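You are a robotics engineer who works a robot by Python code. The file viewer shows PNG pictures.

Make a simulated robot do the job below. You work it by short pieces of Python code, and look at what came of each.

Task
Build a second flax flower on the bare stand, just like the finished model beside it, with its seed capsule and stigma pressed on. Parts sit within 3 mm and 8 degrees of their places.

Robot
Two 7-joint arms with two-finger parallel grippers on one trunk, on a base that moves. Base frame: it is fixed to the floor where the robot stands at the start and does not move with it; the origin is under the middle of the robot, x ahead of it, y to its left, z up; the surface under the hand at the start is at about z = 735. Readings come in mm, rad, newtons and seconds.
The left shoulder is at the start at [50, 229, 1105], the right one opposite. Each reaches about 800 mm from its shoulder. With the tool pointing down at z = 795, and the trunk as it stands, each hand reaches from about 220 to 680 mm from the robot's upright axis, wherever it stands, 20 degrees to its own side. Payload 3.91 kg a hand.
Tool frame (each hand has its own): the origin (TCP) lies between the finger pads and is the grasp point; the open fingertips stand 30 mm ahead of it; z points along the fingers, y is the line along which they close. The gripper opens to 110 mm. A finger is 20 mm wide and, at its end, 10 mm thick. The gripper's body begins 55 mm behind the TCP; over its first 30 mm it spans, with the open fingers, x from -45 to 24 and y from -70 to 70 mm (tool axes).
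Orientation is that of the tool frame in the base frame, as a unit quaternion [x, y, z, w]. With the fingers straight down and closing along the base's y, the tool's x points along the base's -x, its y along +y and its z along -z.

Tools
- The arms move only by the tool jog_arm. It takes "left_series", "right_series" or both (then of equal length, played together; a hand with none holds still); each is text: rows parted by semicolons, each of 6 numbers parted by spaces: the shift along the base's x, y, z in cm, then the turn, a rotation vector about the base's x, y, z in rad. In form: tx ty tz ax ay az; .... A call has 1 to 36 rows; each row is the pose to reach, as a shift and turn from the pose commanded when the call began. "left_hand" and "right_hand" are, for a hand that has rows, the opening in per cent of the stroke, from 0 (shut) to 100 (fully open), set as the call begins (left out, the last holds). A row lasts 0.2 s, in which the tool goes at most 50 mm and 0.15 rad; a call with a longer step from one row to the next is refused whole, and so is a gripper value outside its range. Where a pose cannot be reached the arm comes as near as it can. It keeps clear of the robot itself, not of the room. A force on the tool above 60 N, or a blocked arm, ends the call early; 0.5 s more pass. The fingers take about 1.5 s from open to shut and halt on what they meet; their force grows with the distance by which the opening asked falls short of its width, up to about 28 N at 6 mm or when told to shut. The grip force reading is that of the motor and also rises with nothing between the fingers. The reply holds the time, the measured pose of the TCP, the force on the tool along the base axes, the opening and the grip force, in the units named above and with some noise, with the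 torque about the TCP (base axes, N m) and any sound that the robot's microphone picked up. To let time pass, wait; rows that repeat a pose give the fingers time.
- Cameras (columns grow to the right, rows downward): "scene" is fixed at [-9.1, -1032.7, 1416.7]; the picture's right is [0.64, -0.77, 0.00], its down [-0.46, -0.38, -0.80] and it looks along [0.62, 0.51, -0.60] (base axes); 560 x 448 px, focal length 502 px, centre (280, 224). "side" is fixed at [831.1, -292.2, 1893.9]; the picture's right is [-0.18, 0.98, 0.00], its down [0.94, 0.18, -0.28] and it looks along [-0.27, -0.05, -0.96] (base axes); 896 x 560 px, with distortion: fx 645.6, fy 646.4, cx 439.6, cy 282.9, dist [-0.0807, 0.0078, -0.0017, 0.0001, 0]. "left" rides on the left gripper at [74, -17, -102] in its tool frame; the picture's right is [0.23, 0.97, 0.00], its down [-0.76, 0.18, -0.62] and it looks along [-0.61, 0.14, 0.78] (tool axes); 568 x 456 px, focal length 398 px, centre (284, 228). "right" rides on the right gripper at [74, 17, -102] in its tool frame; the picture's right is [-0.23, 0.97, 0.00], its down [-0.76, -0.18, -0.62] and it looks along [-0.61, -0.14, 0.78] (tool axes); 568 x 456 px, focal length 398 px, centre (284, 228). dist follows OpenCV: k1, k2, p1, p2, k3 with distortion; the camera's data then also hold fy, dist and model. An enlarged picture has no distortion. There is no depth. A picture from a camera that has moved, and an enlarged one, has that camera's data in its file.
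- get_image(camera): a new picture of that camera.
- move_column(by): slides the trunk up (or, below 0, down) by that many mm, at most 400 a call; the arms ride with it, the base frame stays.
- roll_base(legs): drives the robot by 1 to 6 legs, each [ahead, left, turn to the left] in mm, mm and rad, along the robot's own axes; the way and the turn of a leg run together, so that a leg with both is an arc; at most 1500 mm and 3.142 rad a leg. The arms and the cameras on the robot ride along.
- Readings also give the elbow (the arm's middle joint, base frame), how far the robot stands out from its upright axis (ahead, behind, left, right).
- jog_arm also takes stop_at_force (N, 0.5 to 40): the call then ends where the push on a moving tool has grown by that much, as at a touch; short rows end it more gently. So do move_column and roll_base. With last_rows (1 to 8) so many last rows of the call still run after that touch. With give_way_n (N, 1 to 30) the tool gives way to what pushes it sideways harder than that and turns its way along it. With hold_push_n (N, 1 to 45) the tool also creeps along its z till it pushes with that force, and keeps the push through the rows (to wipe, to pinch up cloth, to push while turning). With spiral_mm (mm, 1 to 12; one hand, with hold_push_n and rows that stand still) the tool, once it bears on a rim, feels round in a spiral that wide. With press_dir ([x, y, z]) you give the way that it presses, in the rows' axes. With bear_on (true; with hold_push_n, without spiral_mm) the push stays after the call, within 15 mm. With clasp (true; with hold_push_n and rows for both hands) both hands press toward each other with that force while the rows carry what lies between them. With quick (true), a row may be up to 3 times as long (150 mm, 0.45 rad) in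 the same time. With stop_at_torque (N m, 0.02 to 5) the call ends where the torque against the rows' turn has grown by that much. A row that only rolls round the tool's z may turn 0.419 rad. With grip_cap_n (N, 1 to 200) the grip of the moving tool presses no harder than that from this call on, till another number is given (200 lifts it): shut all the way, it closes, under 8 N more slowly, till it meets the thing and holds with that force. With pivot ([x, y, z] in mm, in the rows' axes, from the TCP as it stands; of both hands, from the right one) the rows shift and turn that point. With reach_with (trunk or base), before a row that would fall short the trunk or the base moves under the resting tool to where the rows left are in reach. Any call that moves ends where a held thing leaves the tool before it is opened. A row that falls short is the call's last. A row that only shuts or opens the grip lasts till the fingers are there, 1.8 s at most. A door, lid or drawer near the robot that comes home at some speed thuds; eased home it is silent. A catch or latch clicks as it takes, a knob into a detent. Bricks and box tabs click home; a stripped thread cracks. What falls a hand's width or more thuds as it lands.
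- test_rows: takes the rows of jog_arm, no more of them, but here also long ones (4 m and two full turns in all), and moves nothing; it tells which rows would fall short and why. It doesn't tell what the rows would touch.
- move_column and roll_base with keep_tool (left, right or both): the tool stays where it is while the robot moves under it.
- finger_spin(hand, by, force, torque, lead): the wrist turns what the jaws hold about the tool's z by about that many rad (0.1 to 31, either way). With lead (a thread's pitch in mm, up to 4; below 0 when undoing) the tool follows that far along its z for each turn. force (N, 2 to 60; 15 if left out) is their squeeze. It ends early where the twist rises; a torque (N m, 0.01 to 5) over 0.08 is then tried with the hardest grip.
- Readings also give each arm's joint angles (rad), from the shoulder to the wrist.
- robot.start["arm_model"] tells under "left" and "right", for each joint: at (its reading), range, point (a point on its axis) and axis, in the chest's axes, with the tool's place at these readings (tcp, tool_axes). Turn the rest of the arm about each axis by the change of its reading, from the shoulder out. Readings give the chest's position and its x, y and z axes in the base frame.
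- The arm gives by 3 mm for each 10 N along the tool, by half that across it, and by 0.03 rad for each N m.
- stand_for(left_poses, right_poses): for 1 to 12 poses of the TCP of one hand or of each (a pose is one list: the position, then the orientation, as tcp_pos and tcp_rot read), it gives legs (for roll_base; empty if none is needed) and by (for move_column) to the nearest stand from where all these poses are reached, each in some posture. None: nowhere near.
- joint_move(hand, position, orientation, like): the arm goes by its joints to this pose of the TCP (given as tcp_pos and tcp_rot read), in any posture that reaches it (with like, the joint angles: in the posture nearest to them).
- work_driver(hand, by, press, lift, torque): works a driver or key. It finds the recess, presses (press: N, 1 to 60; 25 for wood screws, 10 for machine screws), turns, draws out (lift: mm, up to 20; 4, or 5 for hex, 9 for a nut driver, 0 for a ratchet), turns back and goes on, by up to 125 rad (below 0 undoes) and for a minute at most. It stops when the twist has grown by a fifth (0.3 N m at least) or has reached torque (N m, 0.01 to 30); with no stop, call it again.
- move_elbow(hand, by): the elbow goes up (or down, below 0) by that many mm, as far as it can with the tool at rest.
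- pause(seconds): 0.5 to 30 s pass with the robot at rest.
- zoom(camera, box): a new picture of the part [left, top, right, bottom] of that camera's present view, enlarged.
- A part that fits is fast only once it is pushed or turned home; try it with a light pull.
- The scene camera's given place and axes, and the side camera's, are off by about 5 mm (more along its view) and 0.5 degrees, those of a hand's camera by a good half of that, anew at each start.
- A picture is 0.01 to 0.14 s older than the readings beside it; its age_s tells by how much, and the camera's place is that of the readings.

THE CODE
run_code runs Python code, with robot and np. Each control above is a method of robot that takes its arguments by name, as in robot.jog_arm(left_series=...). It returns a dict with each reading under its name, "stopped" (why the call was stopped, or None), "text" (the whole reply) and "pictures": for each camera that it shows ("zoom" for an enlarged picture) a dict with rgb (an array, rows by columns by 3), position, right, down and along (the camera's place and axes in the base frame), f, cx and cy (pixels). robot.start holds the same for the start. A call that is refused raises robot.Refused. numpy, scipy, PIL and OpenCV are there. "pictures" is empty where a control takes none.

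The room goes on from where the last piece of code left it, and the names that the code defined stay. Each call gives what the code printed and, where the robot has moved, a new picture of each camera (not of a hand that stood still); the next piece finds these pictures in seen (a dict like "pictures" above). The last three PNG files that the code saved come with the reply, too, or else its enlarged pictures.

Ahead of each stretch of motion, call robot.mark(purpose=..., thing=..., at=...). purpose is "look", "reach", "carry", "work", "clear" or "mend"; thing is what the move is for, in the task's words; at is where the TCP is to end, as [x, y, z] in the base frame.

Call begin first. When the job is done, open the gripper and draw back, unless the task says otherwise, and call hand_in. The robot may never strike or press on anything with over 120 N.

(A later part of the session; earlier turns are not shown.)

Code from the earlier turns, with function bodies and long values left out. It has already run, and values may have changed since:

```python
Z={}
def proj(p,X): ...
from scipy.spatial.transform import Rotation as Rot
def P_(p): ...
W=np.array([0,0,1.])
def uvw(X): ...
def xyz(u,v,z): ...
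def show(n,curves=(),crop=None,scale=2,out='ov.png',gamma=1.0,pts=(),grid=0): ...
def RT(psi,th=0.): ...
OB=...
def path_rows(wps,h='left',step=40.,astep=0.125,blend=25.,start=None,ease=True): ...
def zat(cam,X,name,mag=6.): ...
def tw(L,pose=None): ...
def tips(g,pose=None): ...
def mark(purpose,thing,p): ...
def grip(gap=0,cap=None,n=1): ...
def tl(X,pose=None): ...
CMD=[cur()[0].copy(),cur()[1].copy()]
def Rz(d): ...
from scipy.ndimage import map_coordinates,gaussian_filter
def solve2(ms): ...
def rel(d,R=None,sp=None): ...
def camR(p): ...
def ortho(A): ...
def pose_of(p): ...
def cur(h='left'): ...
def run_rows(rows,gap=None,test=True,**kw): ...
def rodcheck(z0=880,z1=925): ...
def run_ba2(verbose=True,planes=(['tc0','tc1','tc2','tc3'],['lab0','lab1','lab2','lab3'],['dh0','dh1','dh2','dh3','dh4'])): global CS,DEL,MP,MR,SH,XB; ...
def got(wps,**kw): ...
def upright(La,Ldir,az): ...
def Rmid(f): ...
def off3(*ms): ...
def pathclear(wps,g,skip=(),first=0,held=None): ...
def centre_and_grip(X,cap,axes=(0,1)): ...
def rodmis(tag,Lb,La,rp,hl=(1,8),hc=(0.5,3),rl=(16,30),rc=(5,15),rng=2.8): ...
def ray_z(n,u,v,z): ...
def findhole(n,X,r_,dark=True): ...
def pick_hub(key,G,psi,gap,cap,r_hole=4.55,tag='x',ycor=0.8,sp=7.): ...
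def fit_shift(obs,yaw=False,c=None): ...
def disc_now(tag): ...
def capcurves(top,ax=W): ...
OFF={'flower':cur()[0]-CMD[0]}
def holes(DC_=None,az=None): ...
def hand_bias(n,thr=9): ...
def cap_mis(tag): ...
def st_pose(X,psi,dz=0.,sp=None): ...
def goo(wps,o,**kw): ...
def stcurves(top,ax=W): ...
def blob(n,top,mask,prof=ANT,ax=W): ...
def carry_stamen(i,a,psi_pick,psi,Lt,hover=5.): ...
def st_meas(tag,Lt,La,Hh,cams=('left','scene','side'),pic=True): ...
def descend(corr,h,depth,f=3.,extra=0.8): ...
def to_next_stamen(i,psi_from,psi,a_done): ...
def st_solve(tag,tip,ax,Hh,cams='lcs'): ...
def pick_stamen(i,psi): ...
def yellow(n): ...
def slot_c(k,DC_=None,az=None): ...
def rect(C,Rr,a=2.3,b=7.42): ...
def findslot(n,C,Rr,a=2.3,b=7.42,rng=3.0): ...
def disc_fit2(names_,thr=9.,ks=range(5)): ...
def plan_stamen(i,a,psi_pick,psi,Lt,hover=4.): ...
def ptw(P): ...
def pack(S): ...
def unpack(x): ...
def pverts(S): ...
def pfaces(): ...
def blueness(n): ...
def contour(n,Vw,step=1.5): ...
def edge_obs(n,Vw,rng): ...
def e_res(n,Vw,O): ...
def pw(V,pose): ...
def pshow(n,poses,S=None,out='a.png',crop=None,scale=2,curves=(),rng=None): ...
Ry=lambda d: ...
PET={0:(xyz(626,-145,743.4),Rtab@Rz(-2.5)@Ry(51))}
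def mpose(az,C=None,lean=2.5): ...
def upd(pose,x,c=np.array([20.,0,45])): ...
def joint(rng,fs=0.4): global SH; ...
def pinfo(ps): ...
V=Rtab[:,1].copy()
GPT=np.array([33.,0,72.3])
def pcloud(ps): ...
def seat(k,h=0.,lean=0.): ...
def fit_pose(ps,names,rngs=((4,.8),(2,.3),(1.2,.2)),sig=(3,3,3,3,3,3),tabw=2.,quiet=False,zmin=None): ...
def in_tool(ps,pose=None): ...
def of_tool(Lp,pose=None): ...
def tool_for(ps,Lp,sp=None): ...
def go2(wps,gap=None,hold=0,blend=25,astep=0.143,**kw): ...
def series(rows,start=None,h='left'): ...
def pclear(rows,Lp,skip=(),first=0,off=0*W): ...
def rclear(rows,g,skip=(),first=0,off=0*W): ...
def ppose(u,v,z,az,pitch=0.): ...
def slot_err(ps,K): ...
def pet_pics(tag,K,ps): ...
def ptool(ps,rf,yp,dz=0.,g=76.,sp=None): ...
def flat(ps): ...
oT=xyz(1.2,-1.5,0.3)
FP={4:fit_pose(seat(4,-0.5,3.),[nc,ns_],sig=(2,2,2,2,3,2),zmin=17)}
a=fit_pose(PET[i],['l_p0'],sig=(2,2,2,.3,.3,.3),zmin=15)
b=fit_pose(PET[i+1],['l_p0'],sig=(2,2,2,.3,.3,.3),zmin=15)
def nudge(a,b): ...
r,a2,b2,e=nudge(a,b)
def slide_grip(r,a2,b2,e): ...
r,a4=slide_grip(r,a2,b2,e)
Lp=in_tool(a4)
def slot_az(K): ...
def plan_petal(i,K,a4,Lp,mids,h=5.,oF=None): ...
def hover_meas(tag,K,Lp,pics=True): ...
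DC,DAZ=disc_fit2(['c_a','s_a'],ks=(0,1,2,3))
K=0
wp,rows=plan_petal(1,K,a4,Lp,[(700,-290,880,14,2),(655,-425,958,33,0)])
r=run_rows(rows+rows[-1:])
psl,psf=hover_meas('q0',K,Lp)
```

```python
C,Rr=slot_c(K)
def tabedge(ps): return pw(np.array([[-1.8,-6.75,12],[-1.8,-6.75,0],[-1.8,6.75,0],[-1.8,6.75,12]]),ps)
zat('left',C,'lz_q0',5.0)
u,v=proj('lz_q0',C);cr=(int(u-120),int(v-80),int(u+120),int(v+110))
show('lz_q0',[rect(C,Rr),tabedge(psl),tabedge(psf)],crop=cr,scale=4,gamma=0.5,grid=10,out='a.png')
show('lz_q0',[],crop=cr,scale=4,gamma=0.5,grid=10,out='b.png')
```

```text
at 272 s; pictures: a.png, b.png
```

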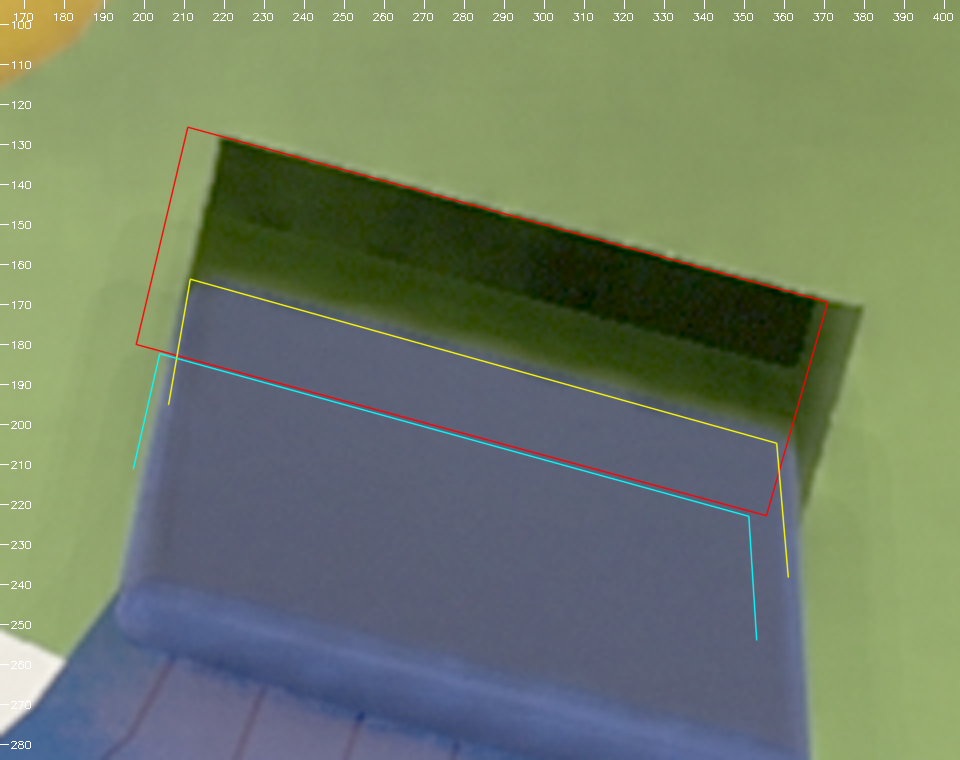

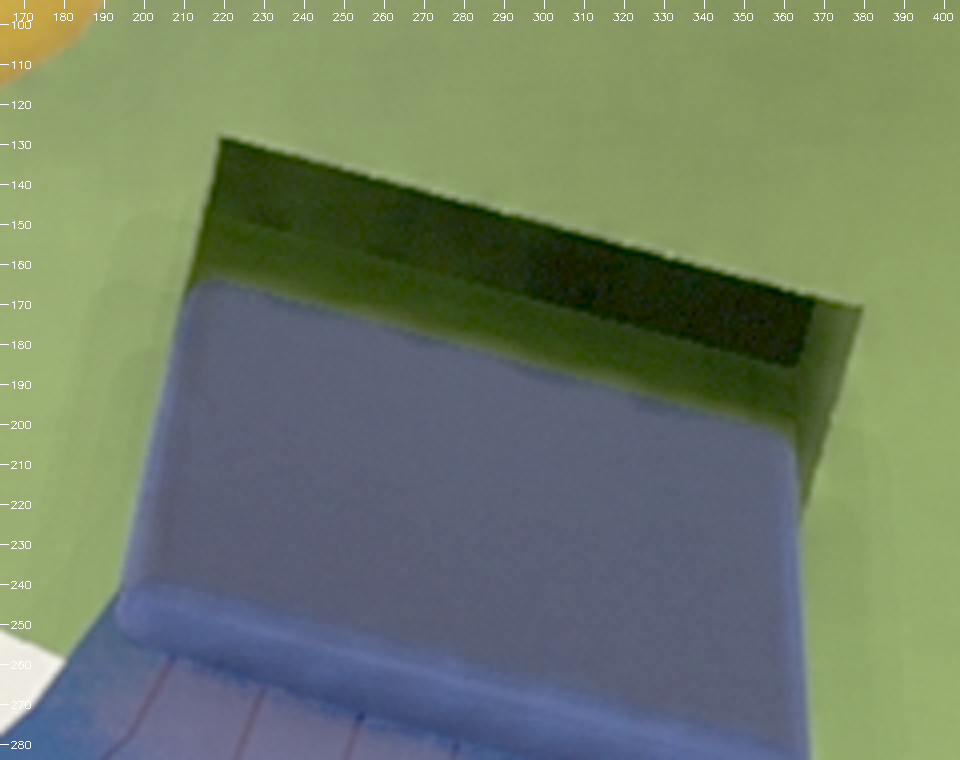

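```python
def edge_off(n,P0,P1,N,lo,hi,chan,sg=1.0):
    """offset along N at which chan (a function of the colour) rises most"""
    im=chan(gaussian_filter(np.asarray(Z[n]['rgb'],float),(sg,sg,0)));ts=np.arange(lo,hi,0.02);pr=[]
    for f in np.linspace(0,1,15):
        q=proj(n,P0+(P1-P0)*f+ts[:,None]*N)-0.5;pr.append(np.gradient(map_coordinates(im,[q[:,1],q[:,0]],order=1,mode='nearest')))
    g=gaussian_filter(np.mean(pr,0),3);return float(ts[g.argmax()])
ch_g=lambda a:a[...,1]-0.8*a[...,2]      # green of the disc
ch_nb=lambda a:-(a[...,2]-a[...,1])/(a[...,2]+a[...,1]+20)   # not blue
ch_l=lambda a:a[...,1]
def tab_vs_slot(tag,K,psl,h=None):
    C,Rr=slot_c(K);n='lz_'+tag;zat('left',C,n,5.0);S=lambda x,y:C+Rr@np.array([x,y,0.]);Q=lambda x,y,z:pw(np.array([x,y,z]),psl)
    s_in=edge_off(n,S(-2.3,-4),S(-2.3,4),-Rr[:,0],-2.5,2.5,ch_l);x0=-2.3-s_in
    sl=[edge_off(n,S(x0+.3,s*7.42),S(x0+1.0,s*7.42),s*Rr[:,1],-2.5,2.5,ch_l) for s in (-1,1)]
    t_in=edge_off(n,Q(-1.8,-4,0),Q(-1.8,4,0),-psl[1][:,0],-1.2,1.2,ch_nb)
    tl_=[edge_off(n,Q(-1.8,s*6.9,4),Q(-1.8,s*6.9,16),s*psl[1][:,1],-1,1,ch_nb) for s in (-1,1)]
    sb=np.array([-s_in,(sl[1]-sl[0])/2,0]);tb=np.array([-t_in,(tl_[1]-tl_[0])/2,0])
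    print('  slot seen at',sb.round(2),'width %.2f'%(14.84+sum(sl)),' tab seen at',tb.round(2),'width %.2f'%(13.8+sum(tl_)))
    d=(psl[0]-C)@Rr+tb-sb;ray=(psl[0]-P_(n)['position'])@Rr
    if h is not None: d=d+ray/ray[2]*(h-d[2])
    print('  tab - slot',d.round(2),'ray',(ray/ray[2]).round(2))
    u,v=proj(n,C);cr=(int(u-130),int(max(v-80,0)),int(u+130),int(v+110))
    show(n,[rect(C+Rr@sb,Rr),tabedge((psl[0]+psl[1]@tb,psl[1]))],crop=cr,scale=3,gamma=0.5,grid=10,out='c.png')
    return d
def height(tag,K,psl,cams='c'):
    """the hand's fit, slid along the upright to match the fixed cameras"""
    q=fit_pose(psl,[c+'_'+tag for c in cams],sig=(.25,.25,4,.03,.03,.03));d,e=slot_err(q,K);return d[2]
hh=height('q0',K,psl);d=tab_vs_slot('q0',K,psl,hh)
```

```text
fit {'c_q0': (116, 13, 0.09)} [ 633.5 -462.6  917. ] [35.6 -0.4 -0.9]
  tab tip - slot (out,tang,up) [ 2.6  -0.2   5.66] roll,pitch,yaw [-0.87 -0.36 -0.55]
  slot seen at [-0.04  0.8   0.  ] width 14.88  tab seen at [-0.24  0.07  0.  ] width 14.02
  tab - slot [ 1.14 -0.63  5.66] ray [-0.22 -0.03  1.  ]
at 272 s; pictures: c.png
```

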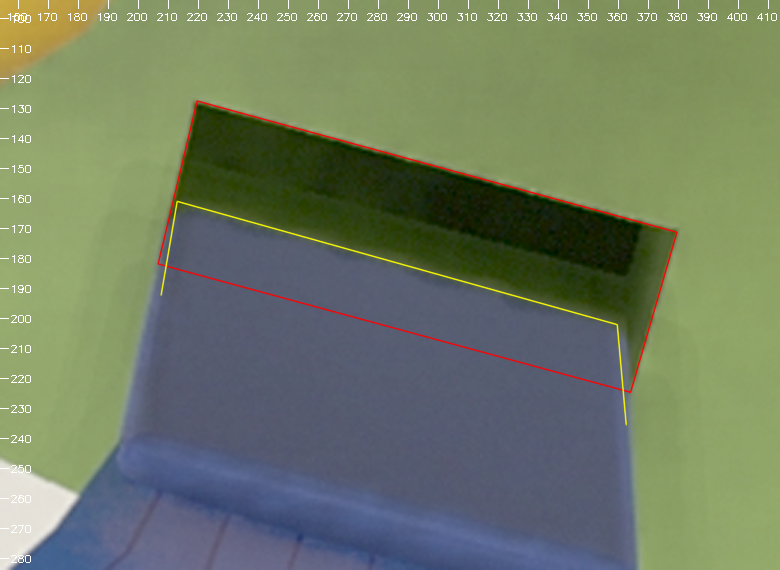

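```python
def mend_rows(K,tip,d,e,zs):
    """rows that take out the tab's offset d and its tilt e (slot axes), turning about the tab's tip"""
    C,Rr=slot_c(K);dR=Rot.from_rotvec(-Rr@np.radians(e)).as_matrix();p,R=cur();arm=p-tip
    return [rel(Rr@np.array([-d[0],-d[1],0])+dR@arm-arm+z*W,dR@CMD[1]) for z in zs]
rows=mend_rows(K,psl[0],[0.9,-0.63],np.array([-0.6,-0.5,-0.45]),[-2.5,-4.3,-4.6,-4.6])
r=run_rows(rows,stop_at_force=2.5)
psl,psf=hover_meas('q1',K,Lp,pics=False)
hh=height('q1',K,psl);d=tab_vs_slot('q1',K,psl,hh)
```

```text
t 272.9 rows 4  tcp [ 654.1 -443.7 1000.7] F(uvz) [ 0.5 -0.2  0.4] gap 70.8 grip 16.3 q [ 1.35  0.44 -1.28  1.7   1.34 -1.72  2.17]
   off last row [-0.1 -2.2  0. ] deg [ 0.18 -0.31 -0.29] reading-settled [ 0.9 -0.9  2.1]
  fit {'l_q1': (126, 11, 0.07), 'lz_q1': (56, 7, 0.08)} [ 629.2 -463.5  910.6] [35.5 -0.2 -0.3]
 hand:
  tab tip - slot (out,tang,up) [-1.34  1.57 -0.73] roll,pitch,yaw [-0.31 -0.23 -0.66]
  fit {'c_q1': (110, 9, 0.08), 's_q1': (62, 1, 0.14)} [ 631.6 -463.6  913.4] [35.9 -0.4 -0.1]
 fixed:
  tab tip - slot (out,tang,up) [0.5  0.04 2.04] roll,pitch,yaw [-0.1  -0.37 -0.27]
  fit {'c_q1': (109, 9, 0.07)} [ 631.9 -463.   912.9] [35.5 -0.2 -0.3]
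  tab tip - slot (out,tang,up) [1.07 0.33 1.6 ] roll,pitch,yaw [-0.31 -0.23 -0.66]
  slot seen at [-2.06  1.57  0.  ] width 14.86  tab seen at [-0.36 -0.01  0.  ] width 14.14
  tab - slot [-0.15 -0.11  1.6 ] ray [-0.22 -0.04  1.  ]
at 273 s; pictures: scene, left, side, c.png
```

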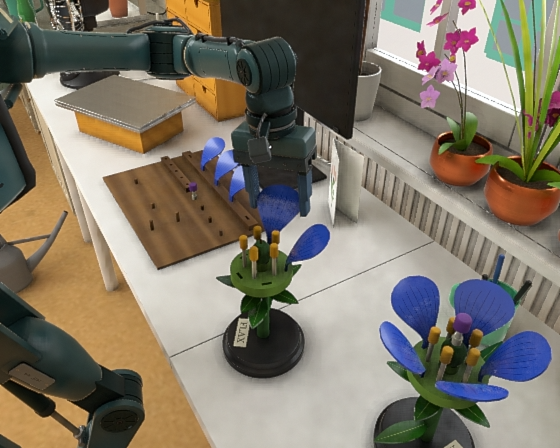

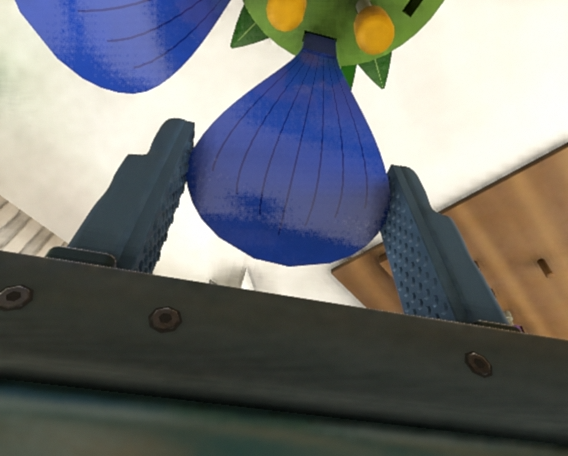

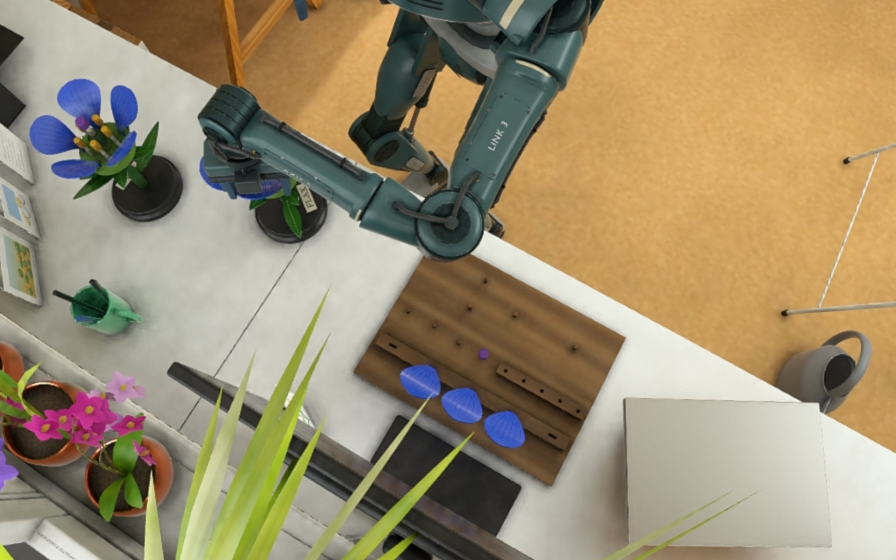

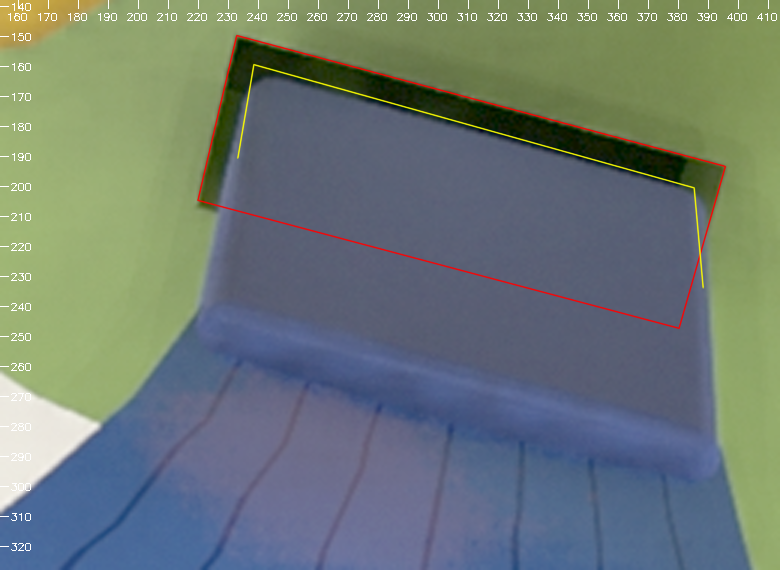

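```python
def sink(K,d,h,depth=15.0):
    C,Rr=slot_c(K);c_=Rr@np.array([-d[0],-d[1],0])
    zs=list(-(h+np.array([-0.8,0.2,1.2,2.4,4,6.3,8.6,11,13,depth-.6,depth])))
    rows=[rel(c_+z*W) for z in zs];return run_rows(rows+rows[-1:],stop_at_force=2.5)
def seated_meas(tag,K,Lp):
    C,Rr=slot_c(K);ps=of_tool(Lp);M=pw(np.array([20.,0,38]),ps)
    zat('left',tw([15,0,25]),'l_'+tag,1.0);zat('left',C,'lz_'+tag,3.0);zat('scene',M,'c_'+tag,4.);zat('side',M,'s_'+tag,5.)
    psl=fit_pose(ps,['l_'+tag],sig=(1,1,1,1,2,1),zmin=17);L2=in_tool(psl);print(' slip in the fingers',(L2[0]-Lp[0]).round(1),np.degrees(Rot.from_matrix(Lp[1].T@L2[1]).as_rotvec()).round(1))
    psf=fit_pose(psl,['c_'+tag,'s_'+tag],sig=(2,2,3,.3,.3,.3),zmin=17);slot_err(psf,K)
    show('lz_'+tag,[],scale=1.3,gamma=0.6,out='c.png');pshow('c_'+tag,[psf],curves=[rect(C,Rr)],out='a.png',scale=1.6)
    return psf
Lp=in_tool(psl)
r=sink(K,[0.0,-0.1],2.0)
psf=seated_meas('q2',K,Lp)
```

```text
t 275.6 rows 12  tcp [ 655.1 -443.4  985.1] F(uvz) [-0.7  0.3  0.4] gap 70.8 grip 16.0 q [ 1.32  0.44 -1.31  1.69  1.31 -1.68  2.16]
   off last row [ 1.1 -2.1  1.4] deg [ 0.08 -0.39 -0.27] reading-settled [ 0.4 -2.5 -0.4]
  fit {'l_q2': (120, 6, 0.04)} [ 630.7 -463.1  894.7] [35.7 -0.6 -0.2]
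 slip in the fingers [-0.4  0.1  0.3] [ 0.2 -0.3  0.2]
  fit {'c_q2': (90, 0, 0.13), 's_q2': (58, 0, 0.08)} [ 631.3 -464.2  895.6] [35.7 -0.3 -0.1]
  tab tip - slot (out,tang,up) [ -0.12  -0.2  -15.74] roll,pitch,yaw [-0.09 -0.26 -0.45]
at 276 s; pictures: scene, left, side, c.png, a.png
```

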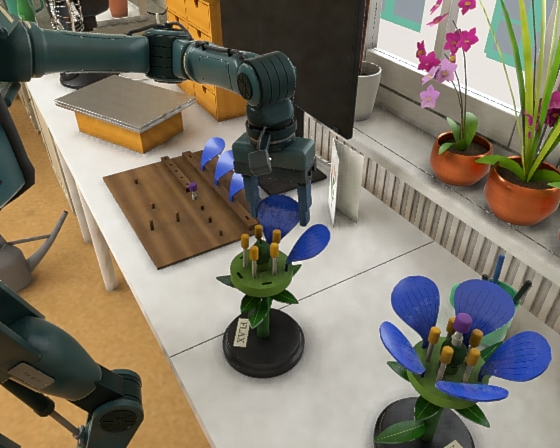

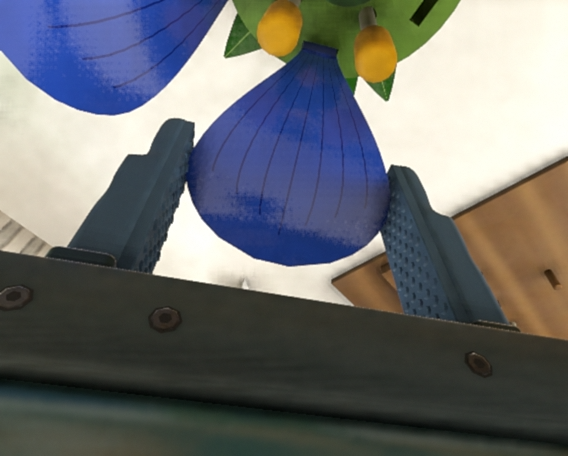

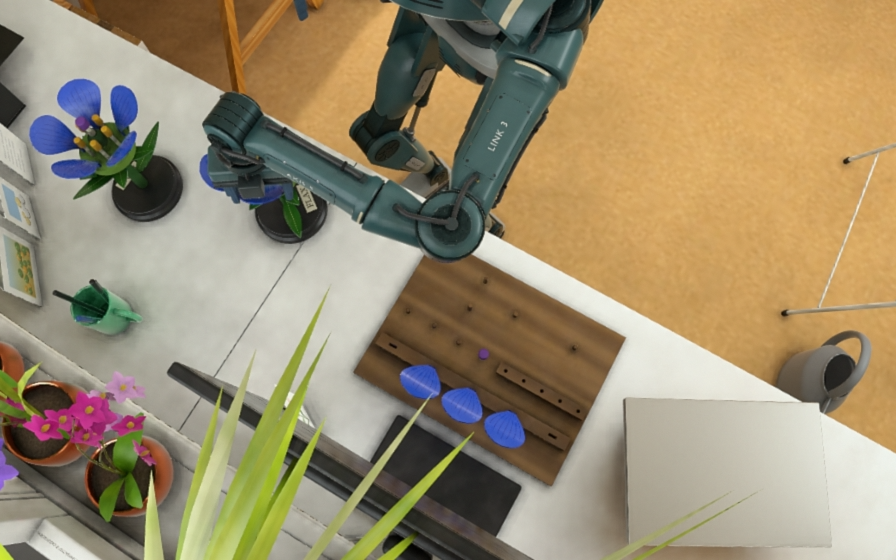

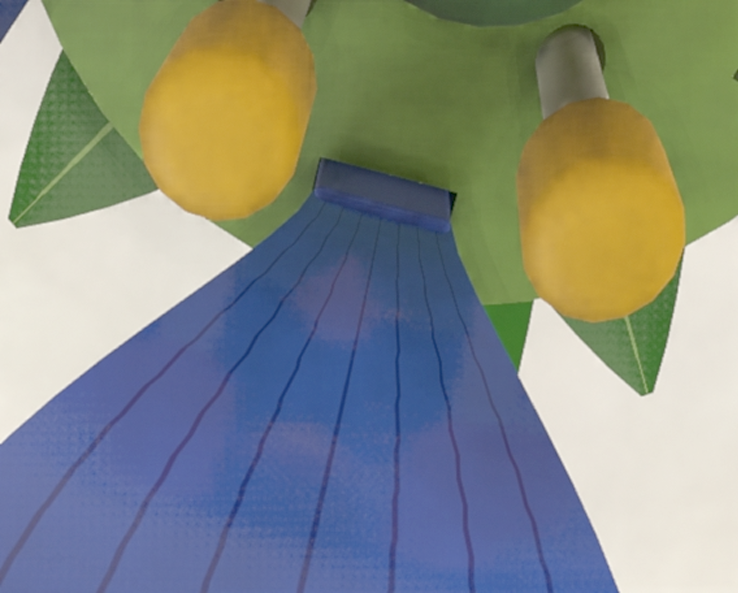

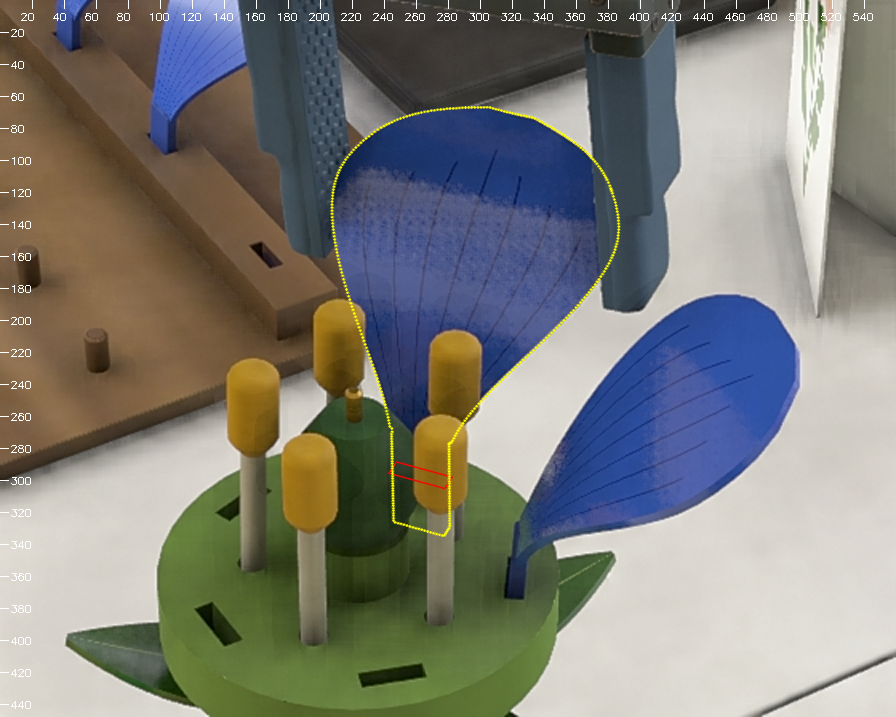

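```python
def to_next_petal(i,Kd,mids):
    mark('clear','petal',CMD[0]-30*CMD[1][:,2])
    r=grip(80);OB['fp%d'%Kd]=pcloud(seat(Kd,-0.6,3.3))
    hov=ptool(flat(PET[i]),22,35,30,sp=25.)
    wp=[rel(-24*CMD[1][:,2],sp=14.),rel(-50*CMD[1][:,2])]+[(xyz(u,v,z),RT(ps,th)) for u,v,z,ps,th in mids]+[(xyz(742,uvw(PET[i][0])[1]-25,905),RT(0,-5)),(hov[0]-oT,)+hov[1:]]
    rows=path_rows(wp,start=CMD,astep=0.139);cl=rclear(rows,80,('tray',),2,OFF['flower']);print(len(rows),cl);assert cl[0][0]>8
    mark('reach','petal',ptool(flat(PET[i]),43,32.6)[0])
    r=run_rows(rows+rows[-1:]);assert r is not None
    M=pw(np.array([20.,0,38]),seat(Kd));zat('scene',M,'c_q3',4.);zat('side',M,'s_q3',5.)
    FP[Kd]=fit_pose(seat(Kd,-0.6,3.),['c_q3','s_q3'],sig=(2,2,2,2,3,2),zmin=17);slot_err(FP[Kd],Kd);OB['fp%d'%Kd]=pcloud(FP[Kd])
    pshow('s_q3',list(FP.values()),out='a.png',scale=1)
    zat('left',tw([10,10,50]),'l_p0',1.15)
    a=fit_pose(PET[i],['l_p0'],sig=(2,2,2,.3,.3,.3),zmin=15);b=fit_pose(PET[i+1],['l_p0'],sig=(2,2,2,.3,.3,.3),zmin=15) if i<4 else a
    print('seen - mapped',uvw(pw(GPT,a)-pw(GPT,PET[i])),'in tool',tl(pw(GPT,a)).round(1),tl(pw(GPT,b)).round(1))
    return r,a,b
zat('side',xyz(765,-20,800),'s_r1',5)
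for k in (2,3,4): PET[k]=fit_pose(PET[k],['s_r1'],sig=(1,1,.1,1,1,1),zmin=15)
oT=xyz(2.,-1.6,0)
r,a,b=to_next_petal(2,0,[(700,-300,1000,20,0)])
assert np.linalg.norm(tl(pw(GPT,a))-[-21,3,46])<5
r,a2,b2,e=nudge(a,b)
```

```text
fit {'s_r1': (156, 19, 0.06)} [735.8 -95.6 742.1] [-0.1  5.1  0.1]
  fit {'s_r1': (162, 19, 0.05)} [736.  -15.5 742.3] [-0.   5.1  0.2]
  fit {'s_r1': (164, 19, 0.06)} [736.1  64.9 742. ] [-0.2  5.   0.3]
t 276.4 stopped None tcp [ 655.5 -445.8  984.8] F [0.0, -0.1, 0.5] gap 80.0 grip 0.0 q [ 1.32  0.44 -1.31  1.69  1.31 -1.68  2.17]
15 [(17.5, 4, 'fp0', 'tip'), (18.4, 14, 'P2', 'tip'), (18.7, 14, 'P3', 'tip'), (35.7, 2, 'fp4', 'tip')]
t 280.4 rows 16  tcp [757.7 -97.4 859. ] F(uvz) [0.2 0.1 0. ] gap 80.0 grip 0.1 q [ 1.06  1.13 -1.31  1.45  1.44 -1.4   0.65]
   off last row [ 1.5 -0.4  0.1] deg [ 0.1  -0.04  0.19] reading-settled [ 0.6 -0.7  0.3]
  fit {'c_q3': (133, 0, 0.07), 's_q3': (115, 0, 0.06)} [ 630.8 -463.9  895.9] [36.1  3.3  0.2]
  tab tip - slot (out,tang,up) [ -0.35   0.32 -15.48] roll,pitch,yaw [ 0.2   3.3  -0.12]
  fit {'l_p0': (156, 14, 0.05)} [734.4 -96.3 742.3] [-1.1  5.1 -1. ]
  fit {'l_p0': (117, 18, 0.1)} [734.4 -17.4 742.8] [-0.1  5.3 -1.1]
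seen - mapped [-1.3 -0.   0.2] in tool [-20.1   1.4  46.1] [-20.5  81.1  45.8]
neighbour edge at y 44.1
t 282.6 rows 7  tcp [ 755.6 -107.4  830.6] F(uvz) [ 0.2 -0.5 -0.4] gap 76.0 grip 0.0 q [ 1.01  1.09 -1.33  1.42  1.41 -1.35  0.66]
   off last row [ 1.4 -2.3  1.7] deg [0.23 0.01 0.43] reading-settled [-0.6 -0.1 -0.4]
  fit {'l_p1': (139, 14, 0.07)} [734.9 -96.9 742.8] [-0.9  5.8  2.8]
  fit {'l_p1': (79, 18, 0.04)} [735.5 -17.1 742.6] [-0.   5.1 -0.5]
edges in tool: far, near, neighbour [-20.4 -29.9  19.3] [-21.8  42.2  15.7] [-21.1  54.7  16.9]
at 283 s; pictures: scene, left, side, a.png, b.png
```

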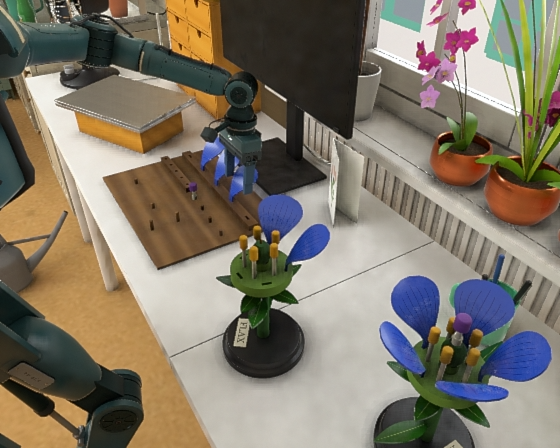

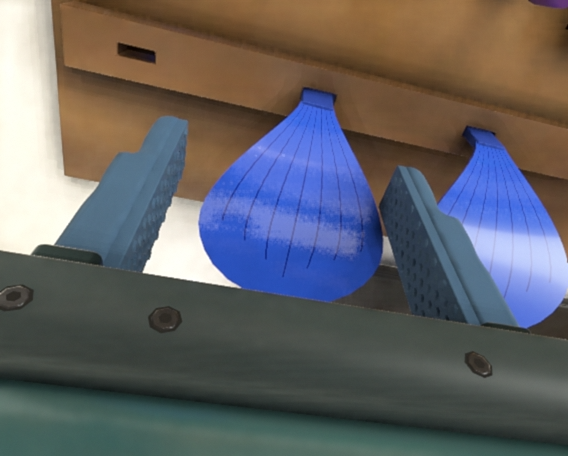

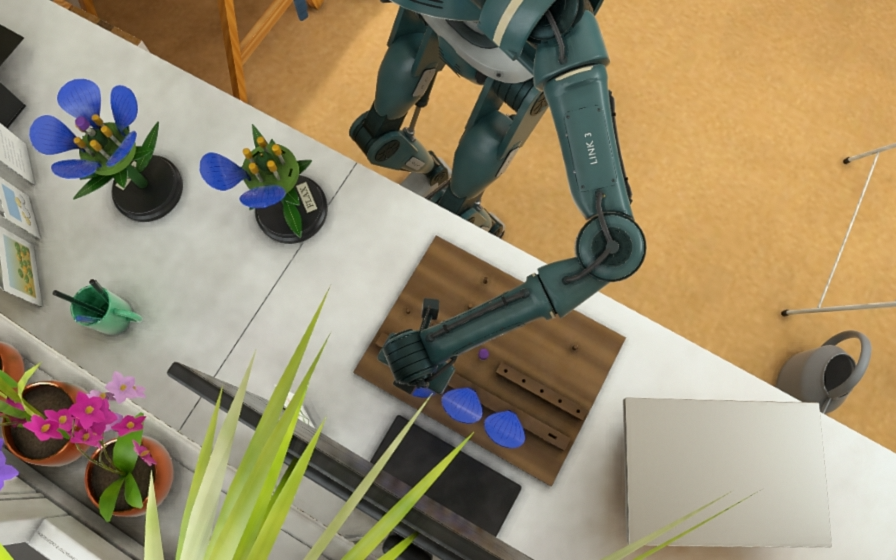

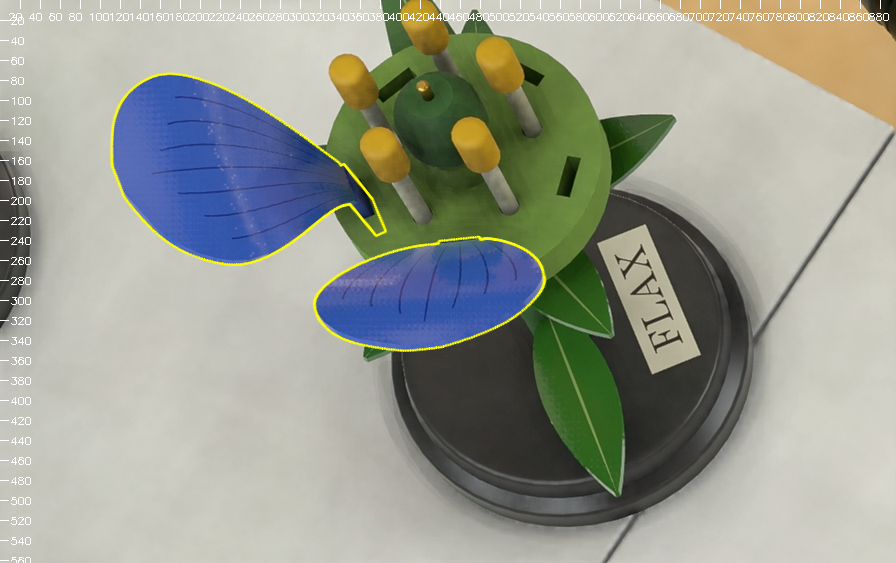

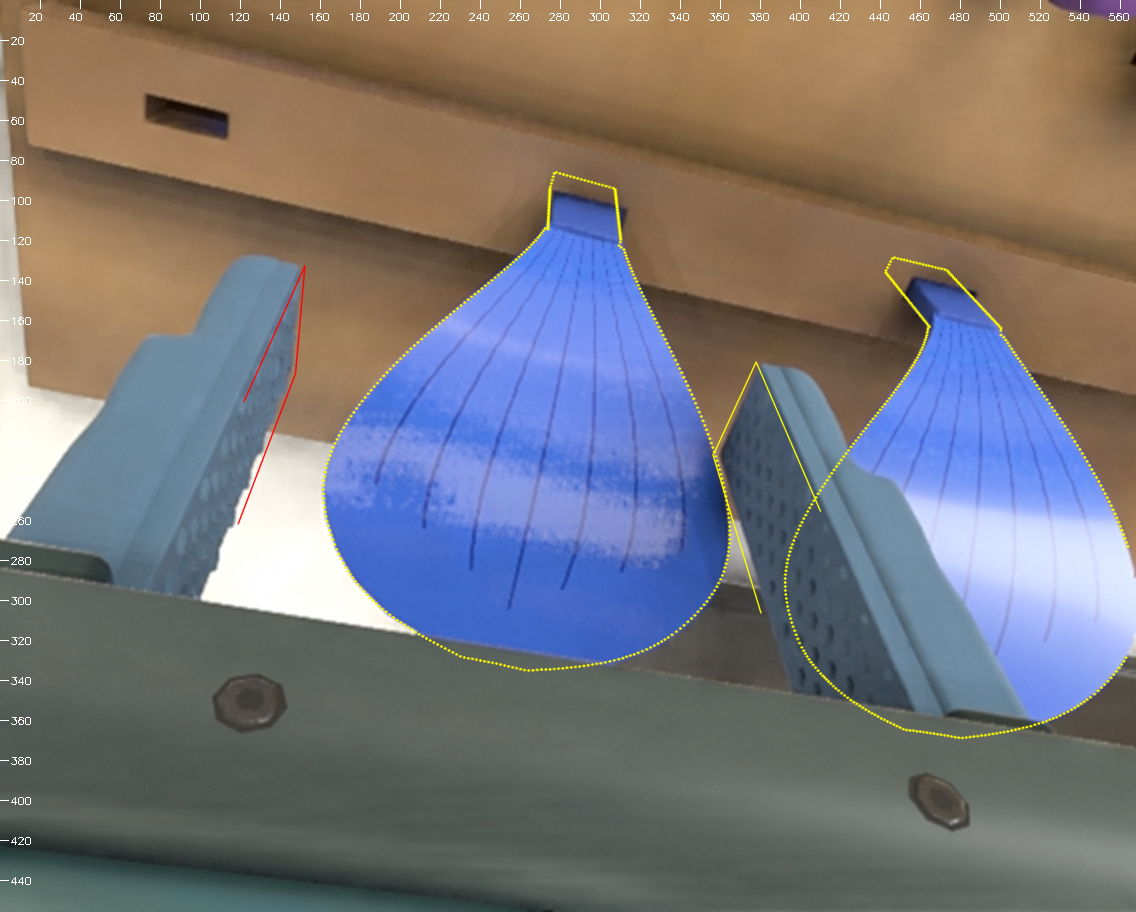

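```python
e2=[x-np.array([0,0.45,0]) for x in e]
r,a4=slide_grip(r,a2,b2,e2)
Lp=in_tool(a4);print(Lp[0].round(1),Rot.from_matrix(Lp[1]).as_euler('ZYX',degrees=True).round(1))
zat('scene',DC+25*W,'c_a',5);zat('side',DC+25*W,'s_a',6);DCn,DAZn=disc_fit2(['c_a','s_a'],ks=(1,2,3))
K=3;wp,rows=plan_petal(2,K,a4,Lp,[(680,-240,880,-35,2),(590,-390,975,-80,0),(575,-490,985,-103,0),(586,-526,975,-108,0)])
print(robot.test_rows(left_series=series(rows,start=CMD))['text'])
```

```text
dy 5.0 dx 20.1 room each side 1.2
t 284.1 rows 7  tcp [ 776.2 -101.3  828.3] F(uvz) [-0.3  0.4  0.8] gap 75.9 grip 0.0 q [ 1.02  1.04 -1.32  1.3   1.42 -1.36  0.59]
   off last row [ 2.  -1.3  1.2] deg [ 0.16 -0.09  0.42] reading-settled [-1.6 -1.8  1. ]
  fit {'l_p2': (139, 12, 0.04)} [735.1 -96.1 743.2] [-0.9  5.   2.7]
grip point in tool [ 0.6  1.2 16.2]
t 285.1 rows 2  tcp [ 776.5 -102.2  830.1] F(uvz) [0.6 0.7 0. ] gap 71.1 grip 16.4 q [ 1.02  1.04 -1.31  1.3   1.41 -1.36  0.58]
   off last row [ 2.3 -3.   3. ] deg [ 0.13 -0.26 -0.08] reading-settled [-2.4 -0.8 -0.3]
  fit {'l_p3': (127, 11, 0.04)} [735.9 -96.8 744.5] [-1.1  4.7  3.5]
grip point in tool [ 0.6  0.2 16.5]
[33.2  5.2 88.8] [-179.2    0.2 -176.5]
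   c_a 2 [-0.2 -0.1] 10.3
   c_a 3 [-0.  -0.1] 10.9
   s_a 1 [-0.3 -0.1] 10.8
   s_a 3 [ 0.  -0.1] 9.3
4 disc centre [ 601.2 -485.8  911.4] az 0.4 res 0.09
22 [(4.9, 21, 'fdisc'), (7.4, 18, 'fst3'), (11.1, 20, 'fst4'), (15.4, 16, 'fst2'), (21.2, 20, 'fcap')] [(14.0, 21, 'fp4', 'tip'), (39.2, 21, 'fst4', 'tip'), (42.2, 21, 'fst3', 'tip'), (44.5, 13, 'fp0', 'tip')]
seated [(7.1, 0, 'fp4', 'tip'), (40.7, 0, 'fst4', 'tip'), (42.8, 0, 'fst3', 'tip'), (47.5, 0, 'fdisc', 'tip')]
every row is in reach
at 285 s; pictures: scene, left, side, a.png, b.png
```

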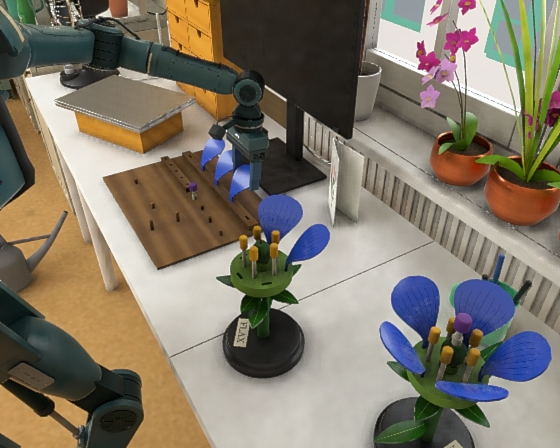

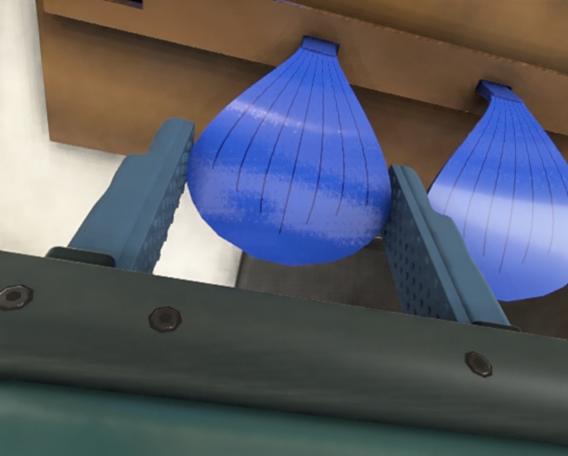

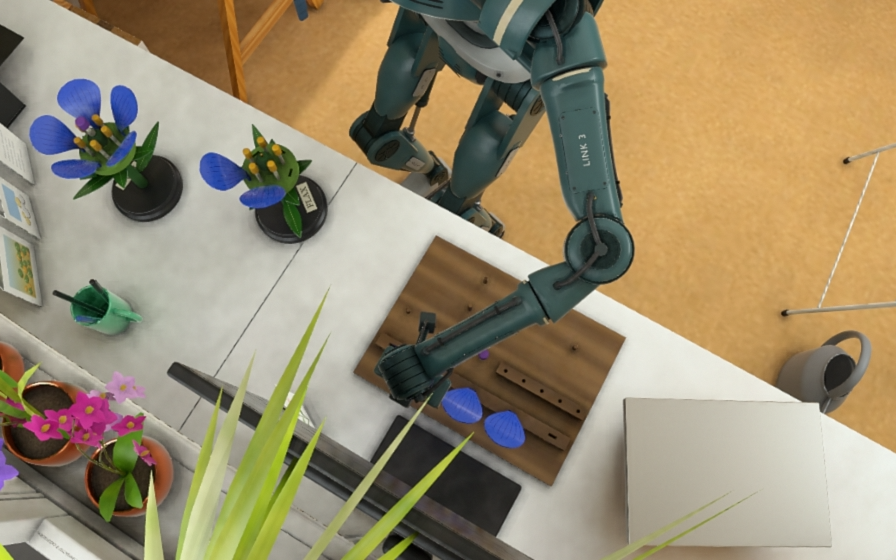

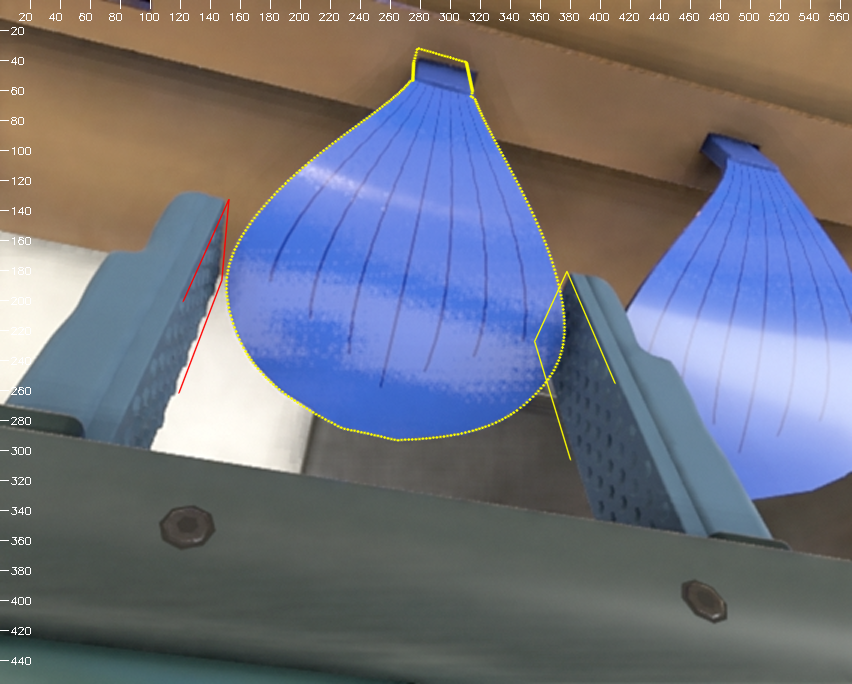

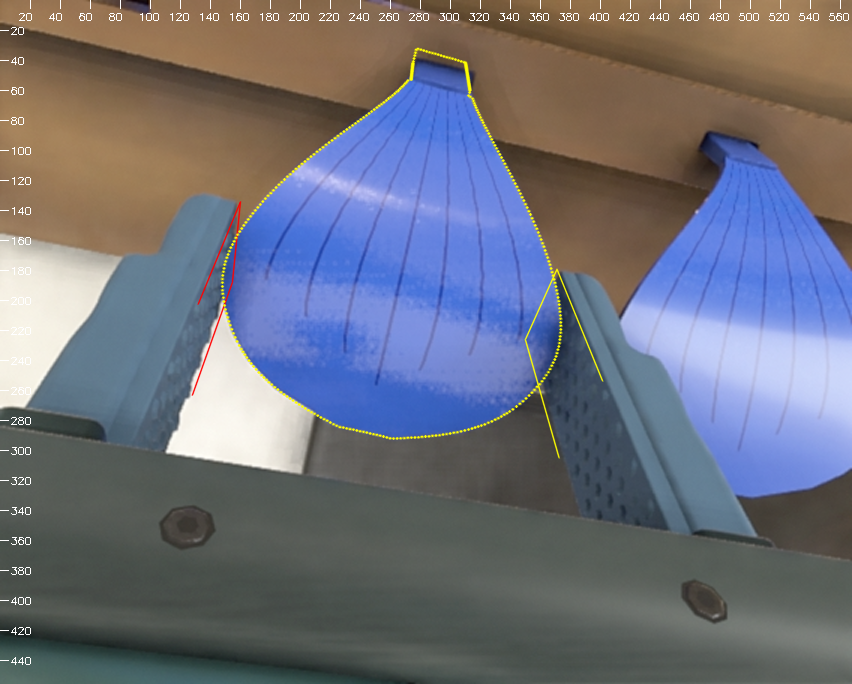

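```python
DC,DAZ=DCn,DAZn
wp,rows=plan_petal(2,K,a4,Lp,[(680,-240,880,-35,2),(590,-390,978,-80,0),(575,-495,990,-103,0),(585,-531,980,-108,0)],h=4.5)
mark('carry','petal into its slot',tool_for(seat(K),Lp)[0])
r=run_rows(rows+rows[-1:])
psl,psf=hover_meas('q0',K,Lp)
hh=height('q0',K,psl,'cs');d=tab_vs_slot('q0',K,psl,hh)
```

```text
22 [(4.4, 21, 'fdisc'), (11.1, 20, 'fst4'), (11.7, 20, 'fst3'), (18.7, 16, 'fst2'), (21.3, 20, 'fcap')] [(13.6, 21, 'fp4', 'tip'), (39.2, 21, 'fst4', 'tip'), (42.2, 21, 'fst3', 'tip'), (48.0, 11, 'fp0', 'tip')]
seated [(7.0, 0, 'fp4', 'tip'), (40.7, 0, 'fst4', 'tip'), (42.9, 0, 'fst3', 'tip'), (47.5, 0, 'fdisc', 'tip')]
t 289.8 rows 23  tcp [ 580.7 -554.2 1004.7] F(uvz) [ 0.1 -0.9 -0.5] gap 71.1 grip 16.1 q [ 1.49  0.05 -1.47  1.4   1.54 -1.66 -0.17]
   off last row [ 2.1 -3.   0.3] deg [-0.19  0.1  -0.08] reading-settled [-1.9 -0.6  1.3]
  fit {'l_q0': (129, 11, 0.07), 'lz_q0': (59, 10, 0.05)} [ 590.  -523.2  914.7] [-106.7   -0.6    0.8]
 hand:
  tab tip - slot (out,tang,up) [2.04 0.58 3.3 ] roll,pitch,yaw [ 0.78 -0.56  0.86]
  fit {'c_q0': (114, 46, 0.13), 's_q0': (86, 15, 0.1)} [ 589.6 -523.4  917.5] [-107.6   -0.8    0.8]
 fixed:
  tab tip - slot (out,tang,up) [2.28 0.25 6.09] roll,pitch,yaw [ 0.83 -0.77  0.03]
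  fit {'c_q0': (107, 46, 0.24), 's_q0': (86, 16, 0.06)} [ 589.6 -523.4  917.5] [-106.8   -0.8    1.2]
  tab tip - slot (out,tang,up) [2.3  0.31 6.12] roll,pitch,yaw [ 1.16 -0.75  0.85]
  slot seen at [-0.7   0.84  0.  ] width 14.88  tab seen at [-0.02 -0.01  0.  ] width 13.94
  tab - slot [ 2.12 -0.46  6.12] ray [-0.21 -0.07  1.  ]
at 290 s; pictures: scene, left, side, a.png, b.png, c.png
```

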